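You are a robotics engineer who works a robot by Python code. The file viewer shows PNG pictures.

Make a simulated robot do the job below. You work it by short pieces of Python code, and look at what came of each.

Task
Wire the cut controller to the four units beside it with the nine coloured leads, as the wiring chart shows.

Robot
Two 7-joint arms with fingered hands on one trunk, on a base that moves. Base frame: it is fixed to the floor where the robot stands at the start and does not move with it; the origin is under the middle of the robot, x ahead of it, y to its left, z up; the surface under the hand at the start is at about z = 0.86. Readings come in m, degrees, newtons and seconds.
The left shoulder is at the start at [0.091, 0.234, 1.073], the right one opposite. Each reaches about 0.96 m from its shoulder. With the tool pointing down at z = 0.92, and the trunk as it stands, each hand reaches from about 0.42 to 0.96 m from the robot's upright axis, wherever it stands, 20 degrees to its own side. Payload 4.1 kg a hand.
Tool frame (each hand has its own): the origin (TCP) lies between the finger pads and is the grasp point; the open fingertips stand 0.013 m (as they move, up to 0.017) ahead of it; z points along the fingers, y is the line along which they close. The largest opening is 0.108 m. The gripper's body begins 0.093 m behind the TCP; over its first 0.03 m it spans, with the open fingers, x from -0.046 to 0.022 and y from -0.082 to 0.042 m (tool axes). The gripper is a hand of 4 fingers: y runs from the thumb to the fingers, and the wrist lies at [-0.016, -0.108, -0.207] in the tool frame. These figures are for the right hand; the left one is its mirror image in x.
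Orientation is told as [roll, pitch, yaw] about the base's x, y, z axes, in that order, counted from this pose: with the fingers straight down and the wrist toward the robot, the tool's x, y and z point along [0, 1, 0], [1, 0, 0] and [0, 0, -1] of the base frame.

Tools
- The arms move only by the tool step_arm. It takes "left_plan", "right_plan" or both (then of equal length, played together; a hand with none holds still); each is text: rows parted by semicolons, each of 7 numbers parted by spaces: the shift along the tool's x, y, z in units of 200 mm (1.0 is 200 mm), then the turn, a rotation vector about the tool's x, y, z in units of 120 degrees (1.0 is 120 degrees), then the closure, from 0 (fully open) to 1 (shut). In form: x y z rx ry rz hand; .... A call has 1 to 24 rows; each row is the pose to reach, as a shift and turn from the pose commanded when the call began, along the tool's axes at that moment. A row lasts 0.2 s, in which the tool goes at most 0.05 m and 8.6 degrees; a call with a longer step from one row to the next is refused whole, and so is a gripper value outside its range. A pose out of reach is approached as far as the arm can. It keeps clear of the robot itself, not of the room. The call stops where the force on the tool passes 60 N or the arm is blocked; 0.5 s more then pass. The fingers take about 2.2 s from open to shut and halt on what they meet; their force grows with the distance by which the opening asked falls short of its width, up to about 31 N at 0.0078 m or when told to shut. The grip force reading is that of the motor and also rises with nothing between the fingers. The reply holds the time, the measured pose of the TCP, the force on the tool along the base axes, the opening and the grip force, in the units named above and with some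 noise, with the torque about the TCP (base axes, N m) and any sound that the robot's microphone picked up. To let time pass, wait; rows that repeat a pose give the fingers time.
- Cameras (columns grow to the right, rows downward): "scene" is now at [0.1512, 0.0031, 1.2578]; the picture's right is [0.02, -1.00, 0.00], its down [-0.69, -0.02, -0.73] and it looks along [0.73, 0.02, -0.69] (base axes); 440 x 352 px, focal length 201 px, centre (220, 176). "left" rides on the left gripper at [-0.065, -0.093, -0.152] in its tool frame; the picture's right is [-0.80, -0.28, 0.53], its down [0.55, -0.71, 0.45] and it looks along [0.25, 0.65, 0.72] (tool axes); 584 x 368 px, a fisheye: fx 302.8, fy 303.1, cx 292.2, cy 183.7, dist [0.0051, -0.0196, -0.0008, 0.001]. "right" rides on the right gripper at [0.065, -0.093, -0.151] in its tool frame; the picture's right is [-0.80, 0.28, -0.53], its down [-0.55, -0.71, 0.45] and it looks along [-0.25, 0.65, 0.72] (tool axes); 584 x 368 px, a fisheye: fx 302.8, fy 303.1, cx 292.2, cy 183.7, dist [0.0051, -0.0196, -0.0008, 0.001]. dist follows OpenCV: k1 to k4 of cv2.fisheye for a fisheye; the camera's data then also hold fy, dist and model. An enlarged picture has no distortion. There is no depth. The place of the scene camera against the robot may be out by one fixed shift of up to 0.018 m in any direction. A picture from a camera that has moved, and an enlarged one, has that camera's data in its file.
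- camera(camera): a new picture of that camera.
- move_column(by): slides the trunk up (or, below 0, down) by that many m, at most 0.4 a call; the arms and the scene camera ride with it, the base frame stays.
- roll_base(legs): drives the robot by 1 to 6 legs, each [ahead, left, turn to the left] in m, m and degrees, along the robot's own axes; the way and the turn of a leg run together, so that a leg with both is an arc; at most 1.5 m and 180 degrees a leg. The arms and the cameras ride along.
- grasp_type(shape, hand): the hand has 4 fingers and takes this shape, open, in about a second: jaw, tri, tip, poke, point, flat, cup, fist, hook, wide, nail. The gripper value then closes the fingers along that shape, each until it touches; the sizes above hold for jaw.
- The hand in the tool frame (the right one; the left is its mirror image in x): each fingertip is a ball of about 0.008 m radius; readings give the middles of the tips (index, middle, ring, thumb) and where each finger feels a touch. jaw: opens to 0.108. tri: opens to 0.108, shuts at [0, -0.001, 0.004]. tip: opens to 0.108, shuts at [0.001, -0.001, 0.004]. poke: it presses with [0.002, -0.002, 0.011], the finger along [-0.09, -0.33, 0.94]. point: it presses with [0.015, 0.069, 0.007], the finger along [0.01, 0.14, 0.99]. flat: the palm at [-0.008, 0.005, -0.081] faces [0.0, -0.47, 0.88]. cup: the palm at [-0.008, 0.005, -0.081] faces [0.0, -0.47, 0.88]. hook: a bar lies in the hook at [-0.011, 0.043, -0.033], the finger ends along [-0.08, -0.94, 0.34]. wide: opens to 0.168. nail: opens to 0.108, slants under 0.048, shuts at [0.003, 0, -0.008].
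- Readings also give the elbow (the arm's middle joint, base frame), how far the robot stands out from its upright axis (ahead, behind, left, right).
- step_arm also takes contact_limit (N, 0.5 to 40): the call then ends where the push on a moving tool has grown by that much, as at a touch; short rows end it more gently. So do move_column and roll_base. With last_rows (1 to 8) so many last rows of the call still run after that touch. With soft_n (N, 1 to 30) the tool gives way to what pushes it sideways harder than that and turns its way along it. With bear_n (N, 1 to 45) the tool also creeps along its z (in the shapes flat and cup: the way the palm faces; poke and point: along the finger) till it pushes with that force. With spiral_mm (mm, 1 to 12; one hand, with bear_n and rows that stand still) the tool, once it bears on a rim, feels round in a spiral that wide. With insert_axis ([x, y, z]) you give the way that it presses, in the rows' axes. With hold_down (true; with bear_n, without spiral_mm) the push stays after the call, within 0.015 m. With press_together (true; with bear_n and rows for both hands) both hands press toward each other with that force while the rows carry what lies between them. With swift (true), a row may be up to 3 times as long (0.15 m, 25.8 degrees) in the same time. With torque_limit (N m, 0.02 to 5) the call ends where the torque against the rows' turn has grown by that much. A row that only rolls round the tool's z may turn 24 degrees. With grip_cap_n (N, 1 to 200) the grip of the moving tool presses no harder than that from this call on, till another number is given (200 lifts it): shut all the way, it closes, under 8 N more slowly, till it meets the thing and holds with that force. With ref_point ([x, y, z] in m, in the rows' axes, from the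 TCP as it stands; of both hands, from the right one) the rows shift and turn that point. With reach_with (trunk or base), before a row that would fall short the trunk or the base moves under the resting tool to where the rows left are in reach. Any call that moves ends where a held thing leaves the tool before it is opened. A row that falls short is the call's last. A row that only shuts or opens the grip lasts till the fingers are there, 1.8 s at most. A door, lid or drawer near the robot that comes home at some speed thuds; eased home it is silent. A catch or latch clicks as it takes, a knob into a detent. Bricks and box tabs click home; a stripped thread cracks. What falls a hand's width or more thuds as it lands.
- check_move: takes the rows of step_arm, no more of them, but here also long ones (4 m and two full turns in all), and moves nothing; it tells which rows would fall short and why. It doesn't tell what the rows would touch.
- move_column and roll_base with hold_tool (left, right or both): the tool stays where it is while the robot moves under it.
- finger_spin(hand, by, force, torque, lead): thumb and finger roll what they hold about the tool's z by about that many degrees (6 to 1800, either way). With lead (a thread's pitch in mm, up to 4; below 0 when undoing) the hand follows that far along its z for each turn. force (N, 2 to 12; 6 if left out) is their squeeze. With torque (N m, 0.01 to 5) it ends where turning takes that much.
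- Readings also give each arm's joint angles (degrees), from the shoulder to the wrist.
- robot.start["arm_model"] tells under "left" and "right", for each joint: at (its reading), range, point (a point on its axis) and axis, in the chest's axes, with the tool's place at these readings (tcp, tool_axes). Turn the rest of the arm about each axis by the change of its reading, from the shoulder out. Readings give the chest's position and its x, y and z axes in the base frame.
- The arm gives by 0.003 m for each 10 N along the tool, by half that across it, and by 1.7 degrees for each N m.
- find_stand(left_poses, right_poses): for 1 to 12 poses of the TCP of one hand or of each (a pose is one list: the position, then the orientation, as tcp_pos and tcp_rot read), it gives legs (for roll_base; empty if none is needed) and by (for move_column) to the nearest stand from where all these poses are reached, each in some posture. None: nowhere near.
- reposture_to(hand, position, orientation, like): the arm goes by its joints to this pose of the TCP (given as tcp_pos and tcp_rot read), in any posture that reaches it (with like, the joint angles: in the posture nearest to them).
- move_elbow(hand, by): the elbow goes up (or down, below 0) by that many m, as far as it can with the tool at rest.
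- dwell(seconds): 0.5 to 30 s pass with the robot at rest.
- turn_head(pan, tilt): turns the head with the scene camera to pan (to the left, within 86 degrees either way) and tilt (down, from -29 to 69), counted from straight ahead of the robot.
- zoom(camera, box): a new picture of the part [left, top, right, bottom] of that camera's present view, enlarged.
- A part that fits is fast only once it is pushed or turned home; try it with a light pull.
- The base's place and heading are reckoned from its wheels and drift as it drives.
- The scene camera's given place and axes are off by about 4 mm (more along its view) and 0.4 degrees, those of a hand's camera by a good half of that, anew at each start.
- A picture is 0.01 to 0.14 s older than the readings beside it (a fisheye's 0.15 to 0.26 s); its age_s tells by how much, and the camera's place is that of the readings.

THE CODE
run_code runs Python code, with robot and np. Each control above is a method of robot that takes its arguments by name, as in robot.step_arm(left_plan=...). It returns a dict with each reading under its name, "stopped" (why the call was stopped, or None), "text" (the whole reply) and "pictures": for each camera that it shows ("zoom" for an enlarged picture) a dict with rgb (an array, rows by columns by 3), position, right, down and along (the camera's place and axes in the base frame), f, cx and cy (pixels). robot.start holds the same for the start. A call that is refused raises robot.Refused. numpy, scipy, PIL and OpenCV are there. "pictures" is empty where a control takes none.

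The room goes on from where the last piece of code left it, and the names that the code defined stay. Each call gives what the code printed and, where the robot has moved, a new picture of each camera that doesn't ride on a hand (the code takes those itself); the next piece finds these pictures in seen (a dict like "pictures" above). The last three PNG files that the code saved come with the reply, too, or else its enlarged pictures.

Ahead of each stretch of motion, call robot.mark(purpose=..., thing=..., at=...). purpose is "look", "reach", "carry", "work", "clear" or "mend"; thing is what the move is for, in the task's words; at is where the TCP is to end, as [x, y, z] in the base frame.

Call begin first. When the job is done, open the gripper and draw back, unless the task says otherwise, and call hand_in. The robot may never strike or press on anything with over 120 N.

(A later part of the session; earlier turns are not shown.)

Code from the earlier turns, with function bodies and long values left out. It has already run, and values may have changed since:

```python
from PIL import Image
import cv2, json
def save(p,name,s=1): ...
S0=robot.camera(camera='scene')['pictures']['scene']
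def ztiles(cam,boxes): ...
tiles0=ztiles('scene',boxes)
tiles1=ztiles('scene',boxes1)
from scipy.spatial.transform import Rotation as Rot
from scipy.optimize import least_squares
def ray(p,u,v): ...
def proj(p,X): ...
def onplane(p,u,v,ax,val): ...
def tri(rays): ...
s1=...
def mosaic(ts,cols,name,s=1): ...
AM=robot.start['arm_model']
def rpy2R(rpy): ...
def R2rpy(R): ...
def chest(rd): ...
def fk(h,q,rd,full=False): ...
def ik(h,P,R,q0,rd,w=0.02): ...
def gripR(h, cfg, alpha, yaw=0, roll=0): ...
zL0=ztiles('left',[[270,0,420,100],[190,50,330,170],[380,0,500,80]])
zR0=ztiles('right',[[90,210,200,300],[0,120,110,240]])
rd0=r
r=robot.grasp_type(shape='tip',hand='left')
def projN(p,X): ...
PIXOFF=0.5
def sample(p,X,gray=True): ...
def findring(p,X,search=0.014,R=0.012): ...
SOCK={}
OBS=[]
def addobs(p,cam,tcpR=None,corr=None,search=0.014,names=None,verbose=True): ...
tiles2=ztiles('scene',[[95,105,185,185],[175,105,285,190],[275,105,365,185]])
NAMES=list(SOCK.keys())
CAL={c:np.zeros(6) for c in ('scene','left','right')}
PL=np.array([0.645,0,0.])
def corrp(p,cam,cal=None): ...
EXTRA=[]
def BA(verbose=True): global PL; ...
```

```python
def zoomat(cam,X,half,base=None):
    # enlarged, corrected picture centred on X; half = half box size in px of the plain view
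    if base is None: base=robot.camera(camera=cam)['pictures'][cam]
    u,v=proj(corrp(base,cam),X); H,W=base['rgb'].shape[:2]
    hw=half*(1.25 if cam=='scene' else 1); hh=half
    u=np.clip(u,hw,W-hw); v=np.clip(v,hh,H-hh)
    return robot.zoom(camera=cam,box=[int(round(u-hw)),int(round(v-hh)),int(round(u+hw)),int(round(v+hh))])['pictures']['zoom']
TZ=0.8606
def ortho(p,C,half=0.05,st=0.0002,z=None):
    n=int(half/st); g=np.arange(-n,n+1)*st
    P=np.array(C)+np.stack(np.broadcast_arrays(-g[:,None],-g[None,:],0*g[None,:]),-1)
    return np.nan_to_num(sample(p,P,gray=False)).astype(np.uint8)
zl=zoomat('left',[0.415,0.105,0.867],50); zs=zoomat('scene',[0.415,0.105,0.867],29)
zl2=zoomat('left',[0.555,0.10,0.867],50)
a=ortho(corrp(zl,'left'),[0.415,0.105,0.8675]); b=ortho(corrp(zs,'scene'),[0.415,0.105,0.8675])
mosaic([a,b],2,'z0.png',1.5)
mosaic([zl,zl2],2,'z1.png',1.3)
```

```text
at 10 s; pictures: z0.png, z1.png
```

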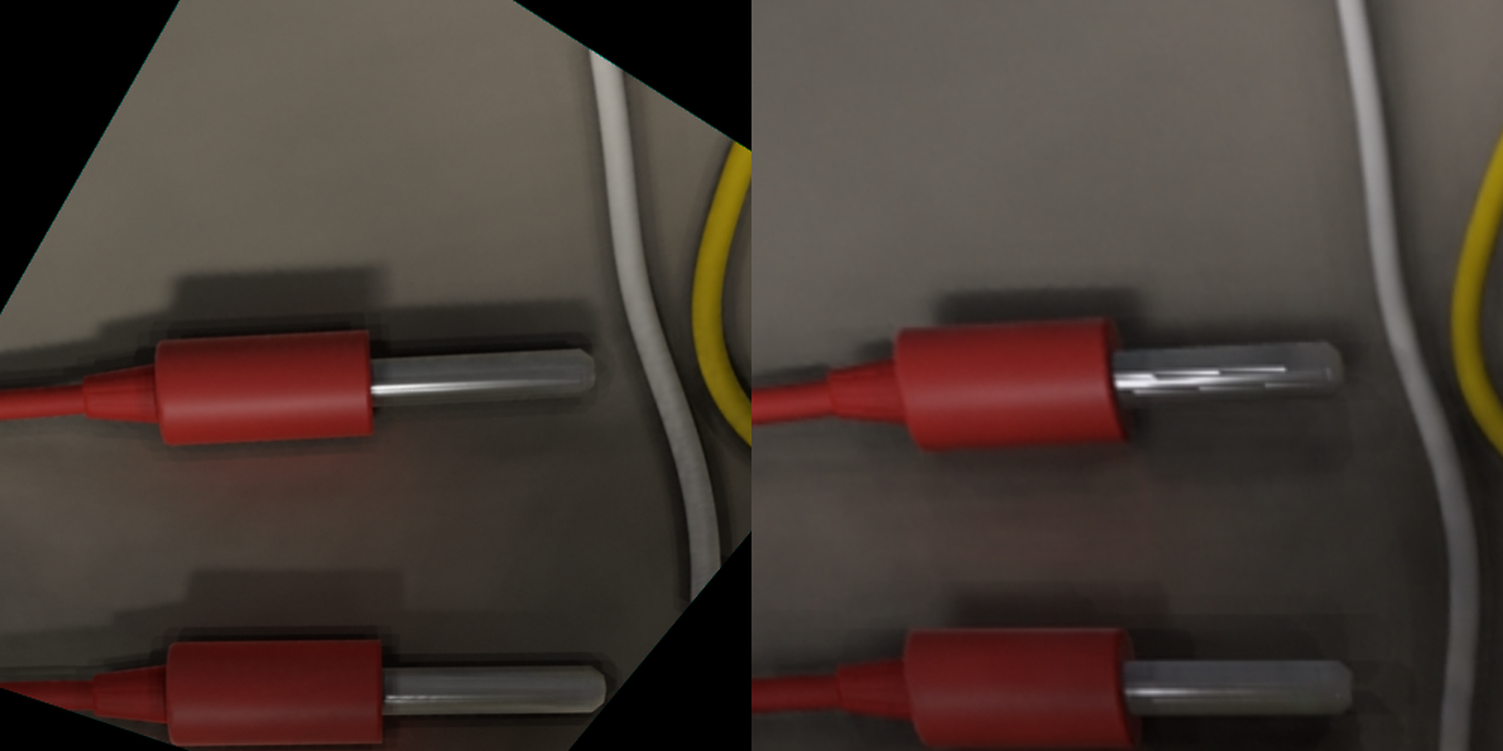

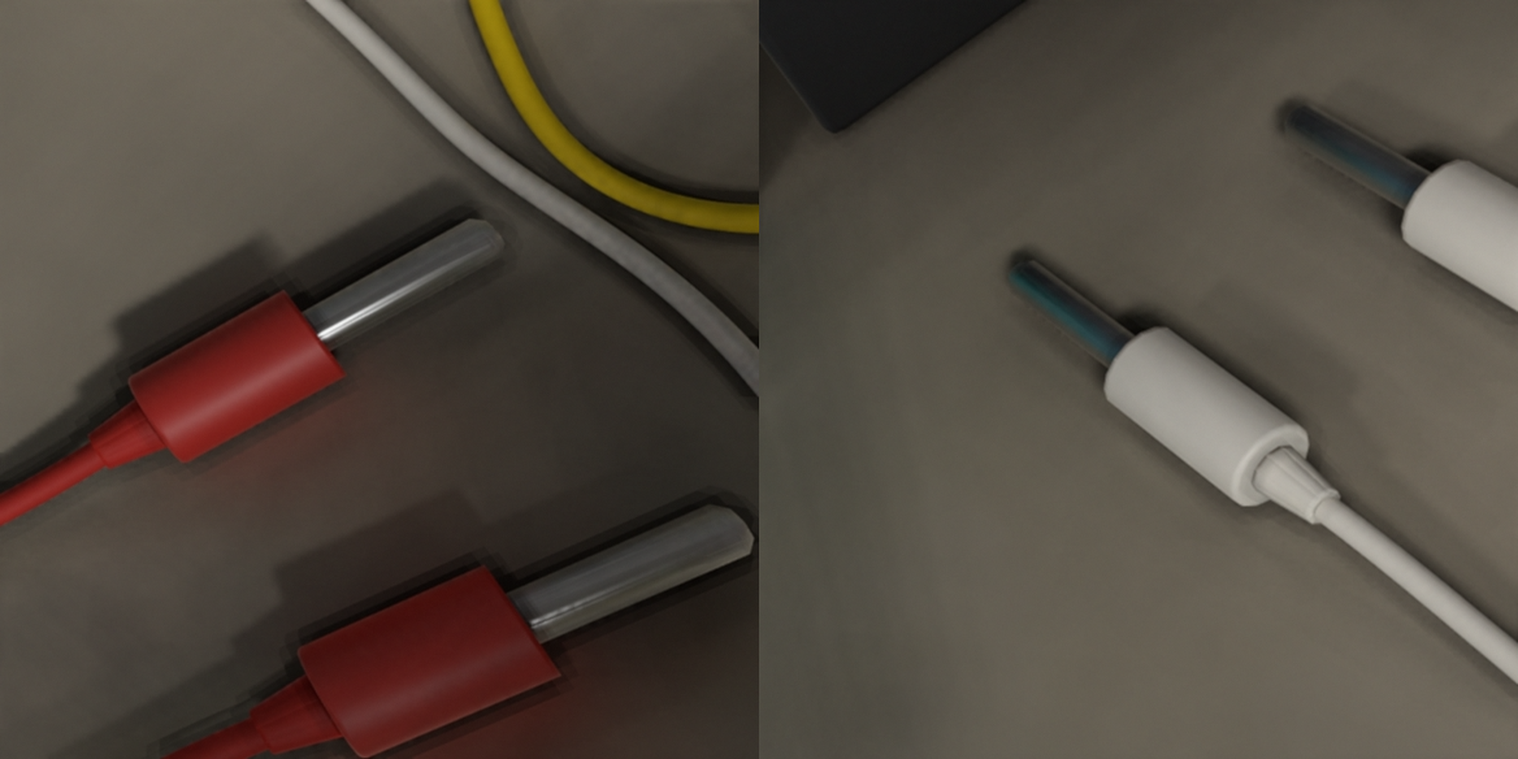

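```python
import time
def rodr(a,t):
    K=np.array([[0,-a[2],a[1]],[a[2],0,-a[0]],[-a[1],a[0],0]]); return np.eye(3)+np.sin(t)*K+(1-np.cos(t))*K@K
MD={h:dict(p=np.array(AM[h]['point']),a=np.array(AM[h]['axis'])/np.linalg.norm(AM[h]['axis'],axis=1)[:,None],at=np.array(AM[h]['at']),rg=np.array(AM[h]['range']),tcp=np.array(AM[h]['tcp']),T=np.array(AM[h]['tool_axes']).T) for h in AM}
def fkJ(h,q,c):
    m=MD[h]; R=np.eye(3); t=np.array(c,float); ps=[];axs=[]
    for i in range(7):
        ps.append(R@m['p'][i]+t); axs.append(R@m['a'][i])
        Ri=rodr(m['a'][i],np.radians(q[i]-m['at'][i])); t=t+R@(m['p'][i]-Ri@m['p'][i]); R=R@Ri
    P=R@m['tcp']+t; ps=np.array(ps); axs=np.array(axs)
    return P,R@m['T'],np.vstack([np.cross(axs,P-ps).T,0.2*axs.T]),ps
def ik2(h,P,R,q0,c,n=80):
    rg=MD[h]['rg']; q=np.array(q0,float)
    for it in range(n):
        p,r,J,ps=fkJ(h,q,c)
        e=np.r_[P-p,0.2*Rot.from_matrix(R@r.T).as_rotvec()]
        Ji=J.T@np.linalg.inv(J@J.T+1e-4*np.eye(6))
        g=np.exp(-(q-rg[:,0])/10)-np.exp(-(rg[:,1]-q)/10)
        g=g/(np.abs(g).sum()+0.05)*4*(1-it/n)
        dq=np.degrees(Ji@e); dq*=min(1,15/max(1e-6,np.abs(dq).max()))
        q=np.clip(q+dq+(np.eye(7)-Ji@J)@g,rg[:,0],rg[:,1])
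    return q,np.linalg.norm(e),np.min(np.minimum(q-rg[:,0],rg[:,1]-q)),ps
C0=np.array([0.0076,0.001,1.0548])
t0=time.time()
for dz in (0,0.15,0.3):
  for al in (35,45):
    print('dz',dz,'al',al)
    for nm,x,z,roll in (('table',.555,.87,0),('low',.625,.9,0),('top',.625,1.0,0),('top r30',.625,1.0,-30)):
        q=np.array([97,82,-103,126,-128,91,-11.]); row=[]
        for y in (.42,.26,.1,0,-.1,-.2,-.3,-.45):
            q2,e,m,ps=ik2('left',np.array([x,y,z]),gripR('left','I',al,0,roll),q,C0+[0,0,dz],50)
            if e<2e-3: q=q2
            row.append(f'{m:3.0f}' if e<2e-3 else f'x{e*1000:.0f}')
        print('  ',nm,row,np.round(q))
print(time.time()-t0)
```

```text
dz 0 al 35
   table [' 19', ' 21', ' 26', ' 28', ' 25', ' 11', 'x120', 'x444'] [ 124.  -12. -111.   55.  -76.   95.    1.]
   low [' 31', ' 25', ' 27', ' 27', ' 24', ' 11', 'x173', 'x465'] [ 121.  -12. -113.   40.  -80.   97.  -12.]
   top [' 27', ' 24', ' 25', ' 25', ' 23', ' 14', 'x201', 'x599'] [ 131.   -9. -116.   39.  -71.   99.  -20.]
   top r30 [' 42', ' 35', ' 36', ' 37', ' 37', ' 34', ' 15', 'x139'] [125.  -8. -99.  34. -73.  85.  -7.]
dz 0 al 45
   table [' 13', ' 15', ' 23', ' 27', ' 22', '  9', 'x110', 'x372'] [ 125.  -14. -111.   58.  -82.   96.   11.]
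   low [' 26', ' 22', ' 25', ' 27', ' 24', ' 10', 'x157', 'x333'] [ 122.  -13. -112.   46.  -87.   96.   -1.]
   top [' 27', ' 22', ' 25', ' 26', ' 23', ' 15', 'x137', 'x468'] [ 132.   -8. -114.   46.  -78.   97.   -8.]
   top r30 [' 35', ' 29', ' 35', ' 36', ' 36', ' 32', ' 14', 'x274'] [126.  -9. -99.  38. -81.  85.   5.]
dz 0.15 al 35
   table [' 21', ' 22', ' 25', ' 26', ' 17', '  3', 'x252', 'x292'] [ 102.  -20. -109.   44.  -97.   97.    5.]
   low [' 28', ' 27', ' 27', ' 27', ' 19', '  2', 'x168', 'x287'] [ 101.  -21. -108.   29. -100.   95.   -9.]
   top [' 32', ' 25', ' 27', ' 27', ' 24', '  8', 'x166', 'x379'] [ 115.  -15. -111.   38.  -85.   96.  -10.]
   top r30 [' 39', ' 32', ' 37', ' 40', ' 40', ' 28', ' 11', 'x178'] [110. -12. -95.  37. -91.  80.   2.]
dz 0.15 al 45
   table [' 11', ' 16', ' 21', ' 23', ' 14', '  1', 'x246', 'x290'] [ 101.  -22. -109.   46. -104.   99.   14.]
   low [' 17', ' 23', ' 24', ' 25', ' 17', '  1', 'x121', 'x267'] [ 100.  -22. -108.   34. -107.   96.    2.]
   top [' 25', ' 22', ' 25', ' 26', ' 22', '  8', 'x181', 'x257'] [ 115.  -15. -111.   43.  -93.   96.    1.]
   top r30 [' 33', ' 26', ' 33', ' 37', ' 37', ' 25', '  8', 'x213'] [111. -15. -96.  39. -98.  82.  13.]
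dz 0.3 al 35
   table [' 13', ' 26', ' 25', ' 23', ' 10', 'x120', 'x173', 'x313'] [  79.  -13. -109.   51. -119.   94.   12.]
   low [' 19', ' 29', ' 28', ' 26', ' 11', 'x119', 'x185', 'x301'] [  81.  -12. -106.   41. -120.   91.    1.]
   top [' 24', ' 28', ' 27', ' 26', ' 17', 'x31', 'x120', 'x240'] [  97.   -6. -110.   55. -104.   92.    5.]
   top r30 [' 41', ' 35', ' 39', ' 41', ' 35', ' 21', '  1', 'x201'] [  91.  -22.  -90.   24. -112.   75.    0.]
dz 0.3 al 45
   table ['  4', ' 20', ' 21', ' 20', '  8', 'x129', 'x201', 'x359'] [  77.  -15. -112.   51. -126.   97.   21.]
   low ['  9', ' 22', ' 25', ' 23', '  9', 'x165', 'x193', 'x353'] [  80.  -14. -109.   43. -127.   92.   11.]
   top [' 14', ' 25', ' 24', ' 24', ' 15', 'x30', 'x135', 'x317'] [  96.   -8. -112.   58. -111.   94.   16.]
   top r30 [' 24', ' 23', ' 30', ' 37', ' 32', ' 18', 'x35', 'x231'] [  92.   -5.  -98.   59. -118.   79.   27.]
6.241448163986206
at 10 s; pictures: none, as the robot has not moved
```

```python
RB,HB,RP,LP=0.0069,0.0142,0.0031,0.0440
def unit(v): return np.array(v)/np.linalg.norm(v)
def dirv(yaw,pitch): return np.array([np.cos(yaw)*np.cos(pitch),np.sin(yaw)*np.cos(pitch),np.sin(pitch)])
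def plugedges(o,c,d,smin=-1):
    # 3D edge points, outward directions, kind
    P=[];N=[];K=[]
    n=unit(np.cross(d,c-o)); m=np.cross(n,d)
    if m@(o-c)<0: m=-m
    for sg in (1,-1):
        for s in np.linspace(-0.012,0.012,13): P.append(c+s*d+sg*RB*n);N.append(sg*n);K.append((0,s))
        for s in np.linspace(0.022,0.041,12): P.append(c+s*d+sg*RP*n);N.append(sg*n);K.append((1,s))
    for e in (1,-1):
        a=c+e*(HB-0.0003)*d; facing=(o-a)@(e*d)>0
        for t in np.radians([-65,-55,-45,-35,35,45,55,65]+([] if facing else [-22,-8,8,22])):
            rad=(-m if facing else m)*np.cos(t)+n*np.sin(t)
            P.append(a+(RB-0.0002)*rad);N.append(unit(e*d+0.5*n*np.sin(t)));K.append((2,e*HB))
    a=c+LP*d; facing=(o-a)@d>0; ca=abs(unit(o-a)@d)
    for t in np.radians([-40,-20,0,20,40]):
        rad=(-m if facing else m)*np.cos(t)+n*np.sin(t)
        P.append(a+0.0018*rad if ca<0.7 else a-0.0013*d+RP*rad);N.append(d);K.append((3,LP))
    return np.array(P),np.array(N),np.array(K)
def fitplug(pics,c0,d0,prior=None,steps=(3,2,1.2,0.7),smin=-1,pinw=0.6):
    x=np.r_[np.array(c0)*1000,np.degrees(np.arctan2(d0[1],d0[0])),np.degrees(np.arcsin(d0[2]))]
    get=lambda x:(x[:3]/1000,dirv(*np.radians(x[3:])))
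    ims=[cv2.GaussianBlur(np.sqrt(np.asarray(p['rgb']).astype(np.float32)+4),(0,0),0.7) for p in pics]
    for rngmm in steps:
        data=[]
        for p,im in zip(pics,ims):
            c,d=get(x); P,N,K=plugedges(p['position'],c,d); uv=projN(p,P); nn=projN(p,P+N*1e-4)-uv; nn/=np.linalg.norm(nn,axis=1)[:,None]
            sc=p['f']/((c-p['position'])@p['along'])/1000
            ts=np.arange(-rngmm*sc-1,rngmm*sc+1.01,0.25)
            g=(uv[:,None]+ts[None,:,None]*nn[:,None]-PIXOFF).astype(np.float32)
            s=cv2.remap(im,g[...,0],g[...,1],cv2.INTER_LINEAR,borderMode=cv2.BORDER_REPLICATE)
            df=s[:,8:]-s[:,:-8]; lum=df.mean(2,keepdims=True)
            gr=np.sqrt(lum[...,0]**2+4*((df-lum)**2).sum(2)); tt=ts[4:-4]
            j=np.argmax(gr*np.exp(-0.5*(tt/(rngmm*sc*1.1))**2),1); mag=gr[np.arange(len(j)),j]
            w=np.clip(mag/0.9,0,1)*np.where(K[:,0]%2==1,pinw,1)*(K[:,1]>=smin)
            H,W=im.shape[:2]; w*=(uv[:,0]>3)&(uv[:,0]<W-3)&(uv[:,1]>3)&(uv[:,1]<H-3)
            data.append((p,uv+tt[j][:,None]*nn,nn,w,sc))
        def res(x):
            c,d=get(x); out=[]
            for p,tg,nn,w,sc in data:
                P,_,_=plugedges(p['position'],c,d); out.append(((projN(p,P)-tg)*nn).sum(1)/sc*w/(0.15*rngmm+0.05))
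            return np.concatenate(out)
        def full(x):
            r=res(x); r=np.sign(r)*np.sqrt(np.log1p(r*r))
            return np.r_[r,prior(*get(x))] if prior else r
        x=least_squares(full,x,max_nfev=15,diff_step=None).x
    r=res(x); ww=np.concatenate([t[3] for t in data])
    return (*get(x),int(((np.abs(r)<1.3*ww)&(ww>0.2)).sum()))
def overlay(p,c,d,pts=(),size=None):
    im=np.asarray(p['rgb']).astype(np.float32); im=(255*(im/255)**0.7).astype(np.uint8).copy()
    if c is not None:
        for u,v in projN(p,plugedges(p['position'],c,d)[0]): cv2.circle(im,(int((u-.5)*8),int((v-.5)*8)),6,(0,255,255),-1,cv2.LINE_AA,3)
    for X in pts:
        u,v=proj(p,X); cv2.drawMarker(im,(int(u),int(v)),(255,0,255),cv2.MARKER_CROSS,12,1)
    return im if size is None else cv2.resize(im,size)
PZ=TZ+0.007
tabprior=lambda c,d:[(c[2]-PZ)/0.0002,d[2]/0.004]
init={'purpleL':((236,544),(249,513)),'purpleR':((285,536),(298,507)),'blueR':((422,552),(431,523)),'whiteL':((574,539),(571,511)),'whiteR':((625,543),(619,514)),
'blackL':((666,554),(669,524)),'blackR':((711,546),(716,517)),'orangeL':((780,530),(775,502)),'orangeR':((824,530),(818,502)),'pinkL':((986,532),(971,503)),'pinkR':((1020,527),(1012,500)),
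'greenL':((1052,504),(1046,481)),'greenR':((1114,539),(1092,510)),'redF':((516,659),(574,660)),'redN':((507,707),(569,707)),'yellowF':((952,685),(1010,698)),'yellowN':((955,737),(1021,751))}
PLUG={}; ov=[]; S0c=corrp(S0,'scene'); Sb=robot.camera(camera='scene')['pictures']['scene']
for k,(a,b) in init.items():
    c=onplane(S0c,a[0]/3,a[1]/3,2,PZ); d=unit(onplane(S0c,b[0]/3,b[1]/3,2,PZ)-c)
    z=corrp(zoomat('scene',c+0.012*d,29,Sb),'scene')
    c2,d2,n=fitplug([z],c,d,tabprior); PLUG[k]=(c2,d2)
    print(k,c2,round(np.degrees(np.arctan2(d2[1],d2[0])),1),n,np.round((c2-c)*1000,1))
    u,v=proj(z,c2+0.012*d2).astype(int); im=np.pad(overlay(z,c2,d2),((120,120),(120,120),(0,0)))
    ov.append(im[v+20:v+220,u+20:u+220])
mosaic(ov,6,'z0.png',1.3)
```

```text
purpleL [0.5317 0.4014 0.8676] 9.6 66 [ 0.5  0.1 -0. ]
purpleR [0.5407 0.3604 0.8676] 8.5 70 [-2.  -1.2 -0. ]
blueR [0.5209 0.2268 0.8675] 4.9 73 [-4.1 -1.6 -0.1]
whiteL [0.5415 0.0922 0.8676] 13.5 67 [-3.4 -1.5 -0. ]
whiteR [0.5373 0.0456 0.8675] 13.4 62 [-3.4 -0.8 -0.1]
blackL [0.5251 0.0089 0.8675] -5.0 53 [-2.4  0.2 -0.1]
blackR [ 0.5367 -0.0318  0.8675] -12.3 55 [-2.   0.3 -0.1]
orangeL [ 0.5592 -0.0975  0.8675] 1.3 67 [-2.2  0.1 -0.1]
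orangeR [ 0.56   -0.1391  0.8675] 0.8 60 [-2.3 -0.4 -0.1]
pinkL [ 0.561  -0.2891  0.8676] 0.3 68 [-2.2  0.4  0. ]
pinkR [ 0.5669 -0.3234  0.8676] -9.8 68 [-3.9  0.6  0. ]
greenL [ 0.5996 -0.3676  0.8675] -14.7 72 [-5.3  1.6 -0.1]
greenR [ 0.5552 -0.4031  0.8675] -0.1 71 [-1.2  0.9 -0.1]
redF [0.4137 0.12   0.8675] -86.6 49 [ 0.6 -1.4 -0.1]
redN [0.3734 0.1187 0.8676] -89.9 67 [ 0.8 -1.1 -0. ]
yellowF [ 0.3992 -0.2031  0.8675] -110.9 53 [ 1.3  0.6 -0.1]
yellowN [ 0.3576 -0.1916  0.8675] -106.4 61 [ 0.7  0.5 -0.1]
at 25 s; pictures: z0.png
```

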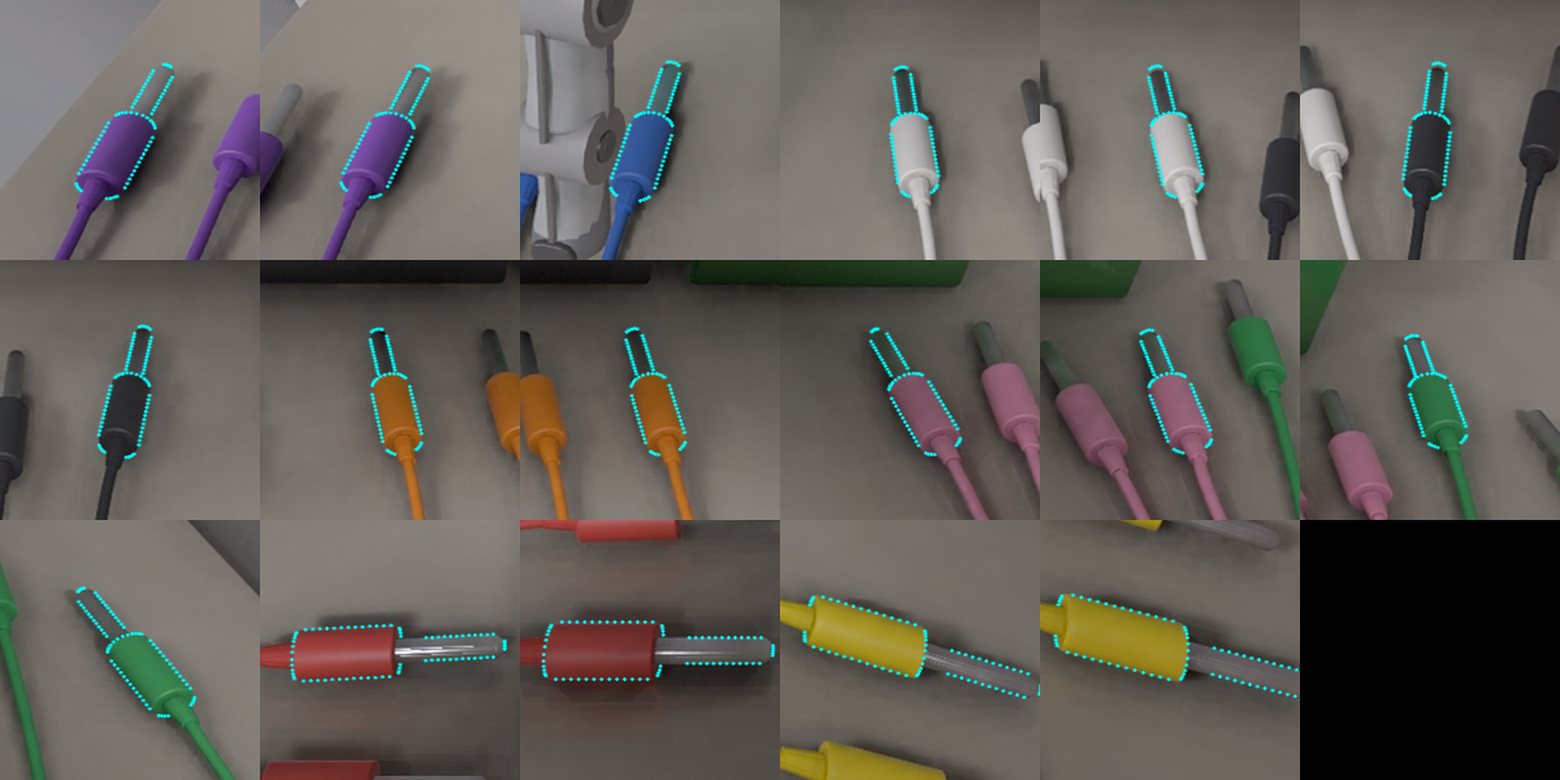

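```python
from scipy.interpolate import PchipInterpolator
ST={'rd':r,'c':{'left':0.0,'right':0.0}}
def upd(r):
    if 'left_tcp_pos' in r: ST['rd']=r
    return r
def pose(h,rd=None):
    rd=rd or ST['rd']; return np.array(rd[h+'_tcp_pos']),rpy2R(rd[h+'_tcp_rot'])
def mkpath(h,wps,v=0.035,w=7.5,n=None,start=None):
    P0,R0=start or pose(h); c0=ST['c'][h]
    pts=[np.r_[0,0,0,0,0,0,c0]]
    for wp in wps:
        P,R=wp[0],wp[1]; c=wp[2] if len(wp)>2 and wp[2] is not None else pts[-1][6]
        pts.append(np.r_[R0.T@(np.array(P)-P0),np.degrees(Rot.from_matrix(R0.T@R).as_rotvec()),c])
    pts=np.array(pts)
    cost=lambda D:np.maximum(np.linalg.norm(D[:,:3],axis=1)/v,np.linalg.norm(D[:,3:6],axis=1)/w)+1e-6
    t=np.r_[0,np.cumsum(cost(np.diff(pts,axis=0))+1e-3)]
    W=pts.copy(); W[:,:3]=pts[:,:3]@R0.T
    f=PchipInterpolator(t,W); tt=np.linspace(0,t[-1],400); D=f(tt); D[:,:3]=D[:,:3]@R0
    s=np.r_[0,np.cumsum(cost(np.diff(D,axis=0)))]
    if n is None: n=max(1,int(np.ceil(s[-1]+(1.7 if s[-1]>1.5 else 0.3))))
    k=np.arange(n); sp=np.minimum(1,np.minimum((k+0.8)/2.0,(n-k-0.3)/2.2)); u=np.cumsum(sp)/sp.sum()*s[-1]
    return np.array([np.interp(u,s,D[:,i]) for i in range(7)]).T
def rows2txt(rows): return ';'.join(' '.join(f'{x:.5f}' for x in np.r_[r[:3]/0.2,r[3:6]/120,np.clip(r[6],0,1)]) for r in rows)
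def brief(r,h):
    print(h,'t',r['time_s'],'stop',r['stopped'],'pos',r[h+'_tcp_pos'],'rot',r[h+'_tcp_rot'],'F',r[h+'_ft_force'],'T',r[h+'_wrist_torque'],'gap',r[h+'_finger_gap'],'grip',r[h+'_gripper_force'])
    print('   q',r[h+'_joint angles'],'elbow',r[h+'_elbow'])
    known=('time_s','left_tcp','right_tcp','left_ft','right_ft','left_wrist','right_wrist','left_finger_gap','right_finger_gap','left_gripper_f','right_gripper_f','left_shape','right_shape','left_fingertips','right_fingertips','left_joint','right_joint','left_elbow','right_elbow','trunk travel','robot x','stands out','chest ','head pan')
    for l in r['text'].split('\n'):
        if not l.startswith(known): print('   |',l)
LOG=[]
def run(h,rows,quiet=False,**kw):
    r=upd(robot.step_arm(**{h+'_plan':rows2txt(rows)},**kw)); ST['c'][h]=float(rows[-1][6]); LOG.append(r['text'])
    if not quiet or r['stopped']: brief(r,h)
    return r
def go(h,wps,v=0.035,w=7.5,n=None,hold=0,check=False,quiet=False,**kw):
    rows=mkpath(h,wps,v,w,n)
    if hold: rows=np.vstack([rows]+[rows[-1]]*hold)
    if check:
        print(len(rows),'rows:',robot.check_move(**{h+'_plan':rows2txt(rows[-24:])})['text']); return rows
    return run(h,rows,quiet,**kw)
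AL=35
def pinchpt(h): return np.array([0.001 if h=='right' else -0.001,-0.001,0.004])
def yawof(d): return np.degrees(np.arctan2(d[1],d[0]))
def grasp_pose(h,k,back=0.003,dz=0.0015,al=None):
    c,d=PLUG[k]; R=gripR(h,'I',al or AL,yawof(d)); X=c-back*d+[0,0,dz]
    return X-R@pinchpt(h),R
P,R=grasp_pose('left','whiteL'); print(P,R2rpy(R))
rows=go('left',[(P+[-0.02,0.0,0.06],R,0.72),(P+[-0.004,0,0.028],R,0.74)],check=True)
P0,R0=pose('left'); q=np.array(ST['rd']['left_joint angles'])
for rw in rows[::3]:
    q,e,m,ps=ik2('left',P0+R0@rw[:3],R0@Rot.from_rotvec(rw[3:6],degrees=True).as_matrix(),q,C0,15)
    print(np.round(q),round(e,4),ps[3],ps[5])
```

```text
[0.5353 0.0918 0.8718] [-35.       0.     103.4747]
18 rows: every row is in reach
left fingertips at the last pose, as now bent (base frame): [[0.518, 0.151, 0.898], [0.495, 0.078, 0.935], [0.477, 0.07, 0.933], [0.539, 0.031, 0.894]]
[  81.   68.  -47.  134. -104.   99.  -97.] 0.0 [0.3553 0.5085 1.1413] [0.3469 0.1795 1.185 ]
[  90.   62.  -55.  137. -108.  109.  -68.] 0.0 [0.3867 0.4664 1.1678] [0.326  0.1398 1.1713]
[ 102.   54.  -71.  135. -105.  113.  -37.] 0.0 [0.4088 0.4052 1.2186] [0.3178 0.0919 1.1567]
[113.  46. -86. 129. -98. 112.  -9.] 0.0 [0.4154 0.3362 1.2661] [0.3257 0.0415 1.1426]
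[119.  38. -96. 120. -89. 108.  13.] 0.0 [0.4163 0.2767 1.2883] [ 0.3519 -0.0066  1.1279]
[ 121.   30. -107.  107.  -83.  101.   25.] 0.0 [0.422  0.2263 1.2844] [ 0.4118 -0.0442  1.0925]
at 27 s; pictures: scene
```

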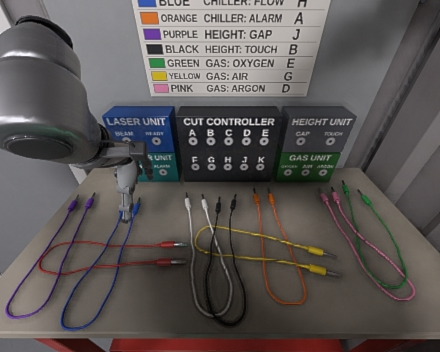

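```python
robot.mark(purpose='reach',thing='white lead, first plug',at=P.tolist())
r=go('left',[(P+[-0.02,0.0,0.06],R,0.72),(P+[-0.004,0,0.028],R,0.74)])
print(r['left_fingertips'], 'target',P+[-0.004,0,0.028],R2rpy(R))
b=robot.camera(camera='left')['pictures']['left']
save(b,'l.png',2)
z=corrp(zoomat('left',PLUG['whiteL'][0]+0.01*PLUG['whiteL'][1],70,b),'left')
Image.fromarray(overlay(z,*PLUG['whiteL'])).resize((876,876)).save('z0.png')
```

```text
left t 32.0 stop None pos [0.5301, 0.0915, 0.8996] rot [-34.9, -0.2, 103.4] F [0.9, 0.3, -0.1] T [-0.01, 0.0, 0.0] gap 0.0263 grip 0.0
   q [121.3, 26.7, -112.8, 105.0, -83.4, 95.2, 25.5] elbow [0.4207, 0.2051, 1.2781]
   | left joints allow a turn about the tool's z of: [140.0, -160.0]
[[-0.0008, 0.0213, 0.0039], [0.01, -0.0036, -0.0506], [0.0274, -0.0081, -0.0604], [0.0011, -0.023, 0.0033]] target [0.5313 0.0918 0.8998] [-35.       0.     103.4747]
at 32 s; pictures: scene, l.png, z0.png
```

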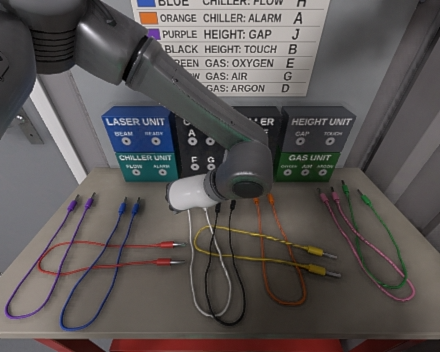

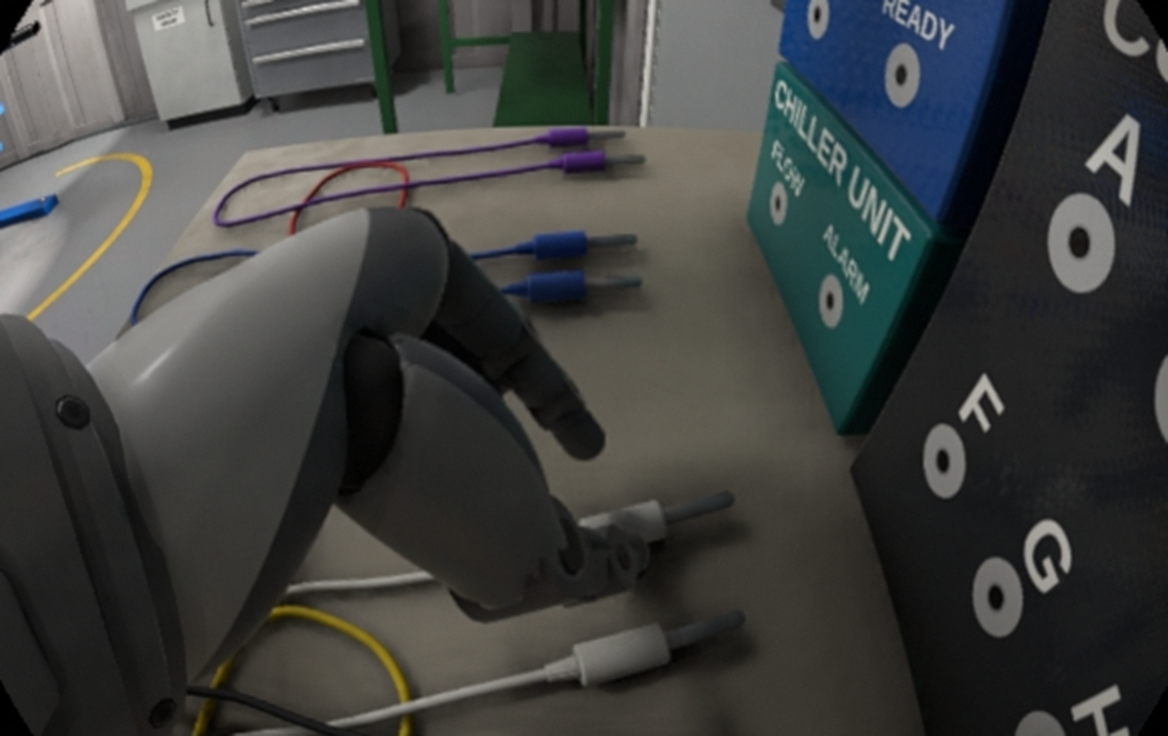

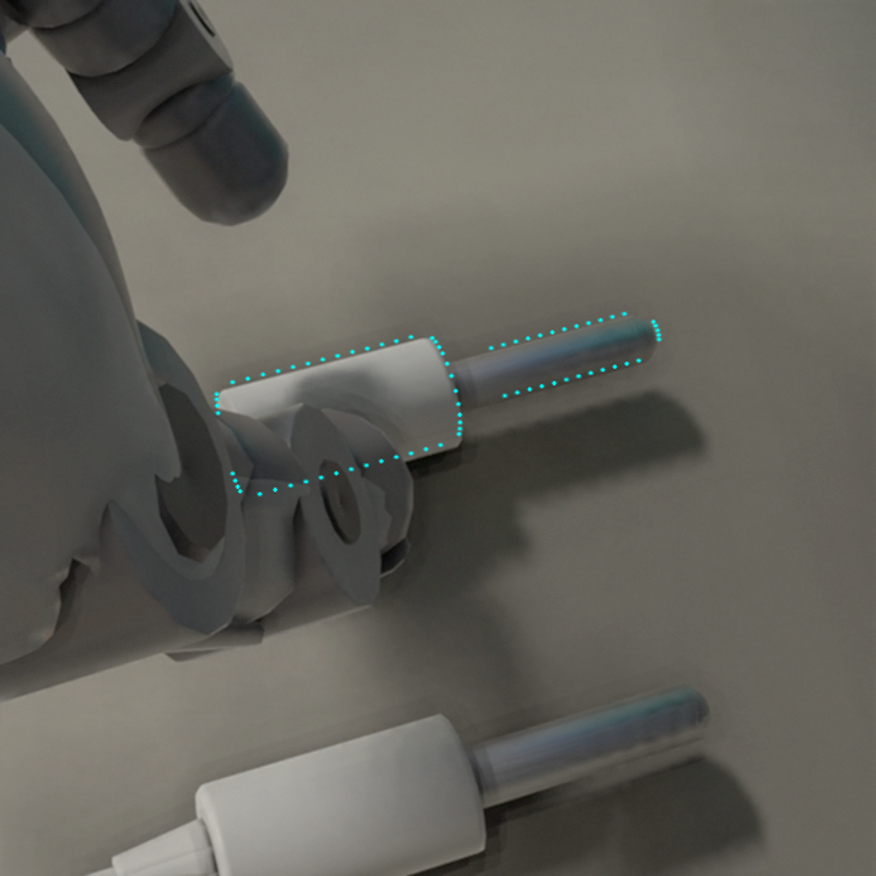

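```python
def look_sockets(h,groups,half=60,b=None,search=0.005):
    b=b or robot.camera(camera=h)['pictures'][h]; out=[]
    for g in groups:
        X=np.mean([SOCK[k] for k in g],0)
        z=zoomat(h,X,half,b); addobs(z,h,corr=lambda p:corrp(p,h),search=search); out.append(z)
    return out
zz=look_sockets('left',[['F','G'],['A'],['ALARM','FLOW'],['READY','BEAM']],b=b)
zs=look_sockets('scene',[['FLOW','READY']],half=40)
BA(1)
for k in ('F','A','FLOW','ALARM','E','ARGON'): print(k,SOCK[k])
Sb=robot.camera(camera='scene')['pictures']['scene']
c=onplane(corrp(Sb,'scene'),122,208,2,PZ); PLUG['blueL']=(c,dirv(0.1,0))
ov=[]
for k in ('blueL','blueR','whiteR'):
    c,d=PLUG[k]; pl=[corrp(zoomat('left',c+0.012*d,48,b),'left')]
    if k!='whiteR': pl.append(corrp(zoomat('scene',c+0.012*d,29,Sb),'scene'))
    if k=='blueL': c,d,n=fitplug(pl[1:],c,d,tabprior,steps=(4,3,2,1))
    c2,d2,n=fitplug(pl,c,d,tabprior if k=='whiteR' else None,steps=(2,1.2,0.7)); print(k,c2,d2,n,np.round((c2-c)*1000,1))
    ov.append(overlay(pl[0],c2,d2))
    if k=='blueL': PLUG[k]=(c,d)
mosaic(ov,3,'z0.png',0.8)
```

```text
left [('F', [-0.8, 0.6], np.float64(11.56), 72), ('G', [-0.6, 0.7], np.float64(11.55), 72)]
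left [('A', [-0.6, 0.1], np.float64(11.55), 72)]
left [('ALARM', [-1.2, 0.4], np.float64(11.6), 72), ('FLOW', [-1.5, 0.2], np.float64(11.61), 72)]
left [('BEAM', [-1.1, -0.3], np.float64(11.63), 72), ('READY', [-0.9, -0.1], np.float64(11.58), 72), ('FLOW', [-1.5, 0.3], np.float64(11.63), 72)]
scene [('BEAM', [0.1, 0.0], np.float64(11.65), 72), ('READY', [0.1, 0.0], np.float64(11.7), 72), ('ALARM', [0.0, -0.0], np.float64(11.7), 70), ('A', [0.0, 0.0], np.float64(11.72), 52), ('FLOW', [0.1, 0.0], np.float64(11.7), 72)]
{'scene': array([-0.4,  1. , -5.7,  6.1,  0.3, -0.2]), 'left': array([-0. ,  1. , -0.2,  1.4, -1.1, -0.8]), 'right': array([ 1.4,  0.1,  0.3, -0.8, -0.3,  0.1]), 'shift': array([ 2.3,  2.3, -6.8])} plane [0.6392 0.0007 0.0001] sd [0.8517 1.5254 1.2134 0.9843 1.685 ] cost 4.084143080671852
F [0.6392 0.077  0.9197]
A [0.6392 0.077  1.0049]
FLOW [0.6393 0.2562 0.8996]
ALARM [0.6393 0.1761 0.8996]
E [ 0.6391 -0.115   1.005 ]
ARGON [ 0.639  -0.3071  0.9   ]
blueL [0.5235 0.2629 0.8666] [ 0.9903  0.1385 -0.011 ] 143 [ 1.   0.6 -1. ]
blueR [0.5209 0.2269 0.8667] [ 0.9953  0.0954 -0.0147] 138 [ 0.1  0.1 -0.9]
whiteR [0.5372 0.045  0.8678] [ 0.9741  0.226  -0.0012] 61 [-0.2 -0.6  0.3]
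at 32 s; pictures: z0.png
```

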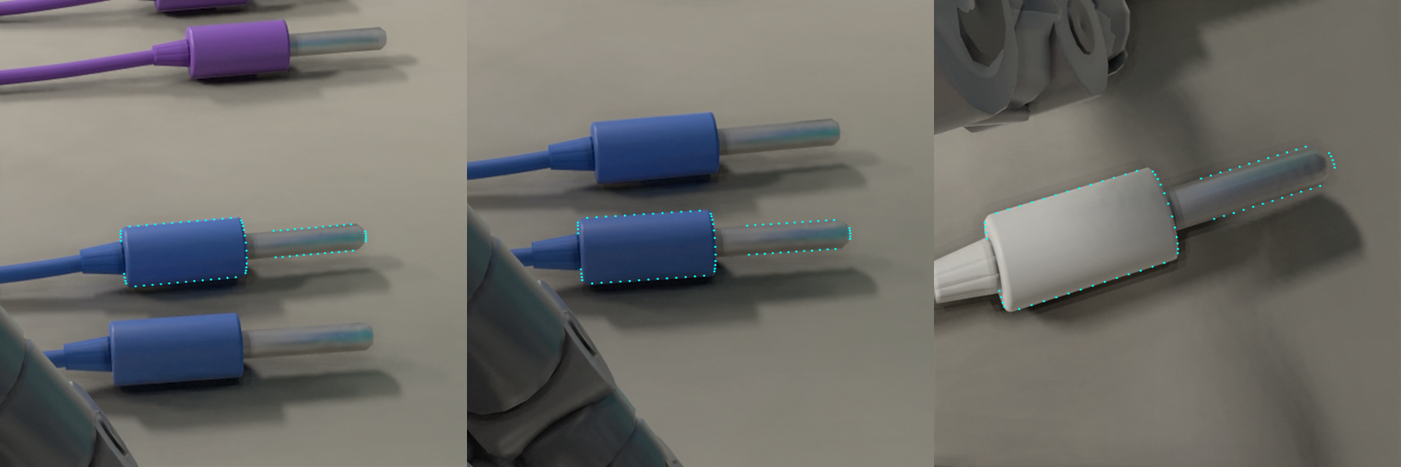

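```python
TZ=0.8597; PZ=TZ+0.007
c,d=PLUG['whiteL']; z=corrp(zoomat('left',c+0.012*d,55,b),'left')
c2,d2,n=fitplug([z],c,d,tabprior,steps=(1.5,1,0.7),smin=0.006); print(c,d,c2,d2,n)
PLUG['whiteL']=(c2,unit(d+d2))
P,R=grasp_pose('left','whiteL',dz=-0.0005)
robot.mark(purpose='reach',thing='white lead, first plug',at=P.tolist())
r=go('left',[(P+[0,0,0.008],R,0.74),(P,R,0.74)],v=0.005,contact_limit=2.5)
Pm,Rm=pose('left'); print('target',P,[Pm+Rm@np.array(t) for t in r['left_fingertips']])
b=robot.camera(camera='left')['pictures']['left']
z=corrp(zoomat('left',c2+0.005*d,70,b),'left')
Image.fromarray(overlay(z,*PLUG['whiteL'])).resize((876,876)).save('z0.png')
```

```text
[0.5415 0.0922 0.8676] [ 0.9725  0.233  -0.0034] [0.5418 0.0918 0.8667] [ 0.9704  0.2414 -0.0018] 41
left t 34.3 stop stopped in row 9 (left hand): the force on the tool changed by as much as was asked; the commanded pose now lies on the row's line, as far along as the tool got pos [0.5364, 0.091, 0.8751] rot [-35.1, 0.2, 103.9] F [-0.7, 0.5, 0.7] T [0.01, -0.01, 0.0] gap 0.0266 grip 0.0
   q [118.8, 25.0, -113.8, 103.6, -85.1, 94.0, 26.9] elbow [0.4322, 0.1988, 1.2592]
   | left joints allow a turn about the tool's z of: [140.0, -150.0]
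   | stopped in row 9 (left hand): the force on the tool changed by as much as was asked; the commanded pose now lies on the row's line, as far along as the tool got
target [0.5356 0.0913 0.8689] [array([0.5341, 0.1124, 0.8723]), array([0.501 , 0.0787, 0.9108]), array([0.4828, 0.0695, 0.9088]), array([0.5429, 0.0689, 0.8718])]
at 34 s; pictures: scene, z0.png
```

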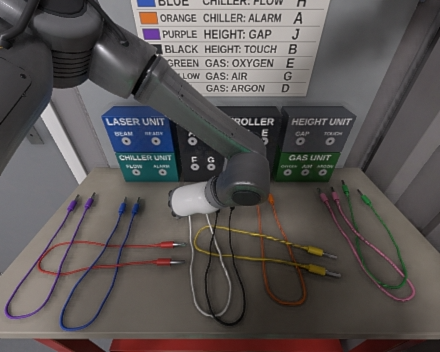

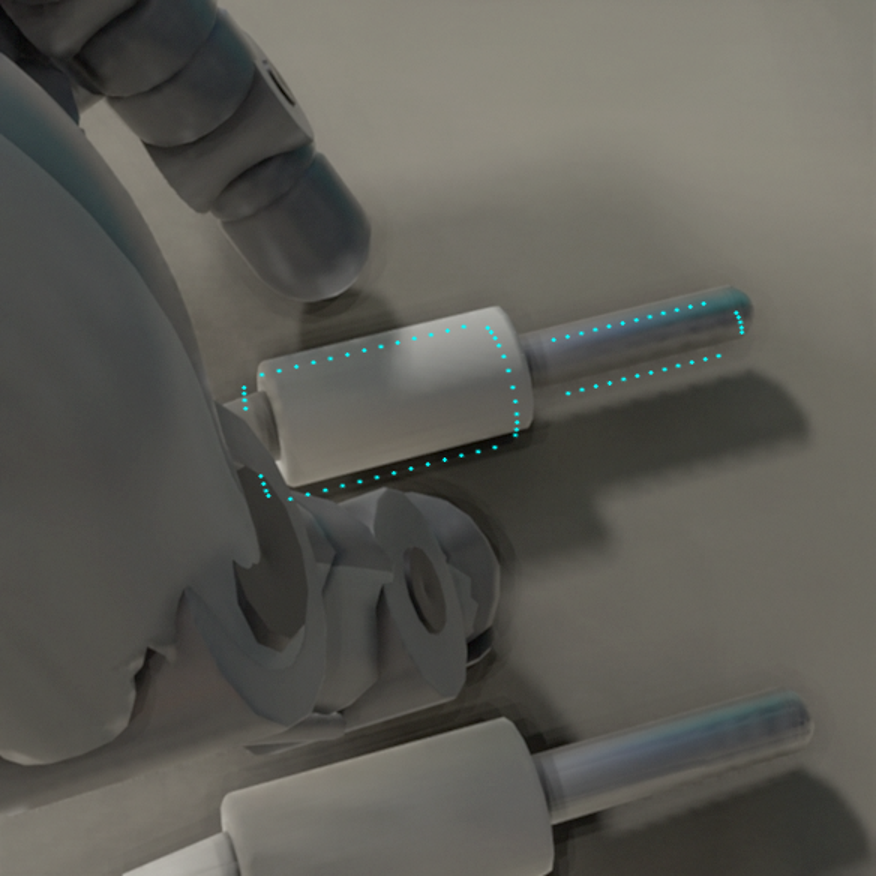

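```python
print(r['text'])
b=robot.camera(camera='left')['pictures']['left']; print({k:v for k,v in b.items() if k!='rgb'})
n0=len(OBS)
zz=look_sockets('left',[['F','G'],['A'],['ALARM','FLOW']],b=b)
ov=[]
for k in ('whiteL','whiteR'):
    c,d=PLUG[k]; z=corrp(zoomat('left',c+0.012*d,55,b),'left')
    c2,d2,n=fitplug([z],c,d,tabprior); print(k,c,d,c2,d2,n)
    c3,d3,n=fitplug([z],c2,d2,None,steps=(1,0.7)); print('   free',c3,d3,n)
    ov.append(overlay(z,c2,d2))
mosaic(ov,2,'z0.png',1.2); save(b,'l.png',2)
```

```text
time_s: 34.3
left_tcp_pos: [0.5364, 0.091, 0.8751]
left_tcp_rot: [-35.1, 0.2, 103.9]
left_ft_force: [-0.7, 0.5, 0.7]
left_wrist_torque: [0.01, -0.01, 0.0]
left_finger_gap: 0.0266
left_gripper_force: 0.0
left_shape: tip
left_fingertips: [[-0.0008, 0.0213, 0.0039], [0.01, -0.0036, -0.0506], [0.0274, -0.0081, -0.0604], [0.0011, -0.023, 0.0033]]
left_joint angles: [118.8, 25.0, -113.8, 103.6, -85.1, 94.0, 26.9]
left_elbow: [0.4322, 0.1988, 1.2592]
right_tcp_pos: [0.5992, -0.332, 1.308]
right_tcp_rot: [0.0, 0.2, 0.0]
right_ft_force: [-0.6, -0.5, -0.6]
right_wrist_torque: [0.02, -0.03, -0.01]
right_finger_gap: 0.1076
right_gripper_force: 0.1
right_shape: jaw
right_fingertips: [[0.0092, 0.0612, 0.0042], [-0.0101, 0.0613, 0.0039], [-0.0277, 0.0624, 0.0002], [-0.0069, -0.0615, 0.0028]]
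right_joint angles: [154.6, 10.7, 121.0, 89.6, 65.8, 78.2, 119.6]
right_elbow: [0.2585, -0.1114, 1.4133]
left joints allow a turn about the tool's z of: [140.0, -150.0]
trunk travel left (down, up): [-0.563, 0.377]
robot x, y, heading: [0.0021, -0.0002, 0.2]
stands out: [0.681, 0.289, 0.301, 0.43]
chest position: [0.0046, -0.0018, 1.0555]
chest axes: [[1.0, 0.0, -0.0039], [0.0, 1.0, 0.0005], [0.0039, -0.0005, 1.0]]
head pan, tilt: [0.1, 37.9]
stopped in row 9 (left hand): the force on the tool changed by as much as was asked; the commanded pose now lies on the row's line, as far along as the tool got
{'position': array([ 0.5255, -0.0077,  1.0369]), 'right': array([ 0.9986, -0.0462,  0.0236]), 'down': array([-0.0176, -0.7303, -0.6829]), 'along': array([ 0.0487,  0.6816, -0.7301]), 'f': 302.8, 'cx': 292.2, 'cy': 183.7, 'fy': 303.1, 'dist': array([ 0.0051, -0.0196, -0.0008,  0.001 ]), 'model': 'fisheye', 'age_s': 0.209}
left [('F', [-0.9, 4.0], np.float64(11.47), 72), ('G', [-0.1, 3.9], np.float64(11.44), 72)]
left [('BEAM', [-3.7, 3.0], np.float64(11.69), 72), ('READY', [-2.6, 2.8], np.float64(11.56), 72), ('ALARM', [-2.4, 4.2], np.float64(11.77), 50), ('A', [-1.1, 2.7], np.float64(11.46), 72), ('FLOW', [-3.3, 4.5], np.float64(11.82), 65)]
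left [('ALARM', [-2.1, 4.4], np.float64(11.53), 72), ('FLOW', [-3.0, 4.5], np.float64(11.56), 72)]
whiteL [0.5418 0.0918 0.8667] [ 0.9715  0.2372 -0.0026] [0.5437 0.0936 0.8669] [ 0.9694  0.2454 -0.0026] 54
   free [0.5433 0.0921 0.8695] [ 0.9654  0.2583 -0.0352] 69
whiteR [0.5373 0.0456 0.8675] [ 0.9727  0.232  -0.0068] [0.5393 0.0464 0.8669] [ 0.9733  0.2296 -0.0024] 45
   free [0.5387 0.0453 0.8706] [ 0.9662  0.2457 -0.0777] 67
at 34 s; pictures: z0.png, l.png
```

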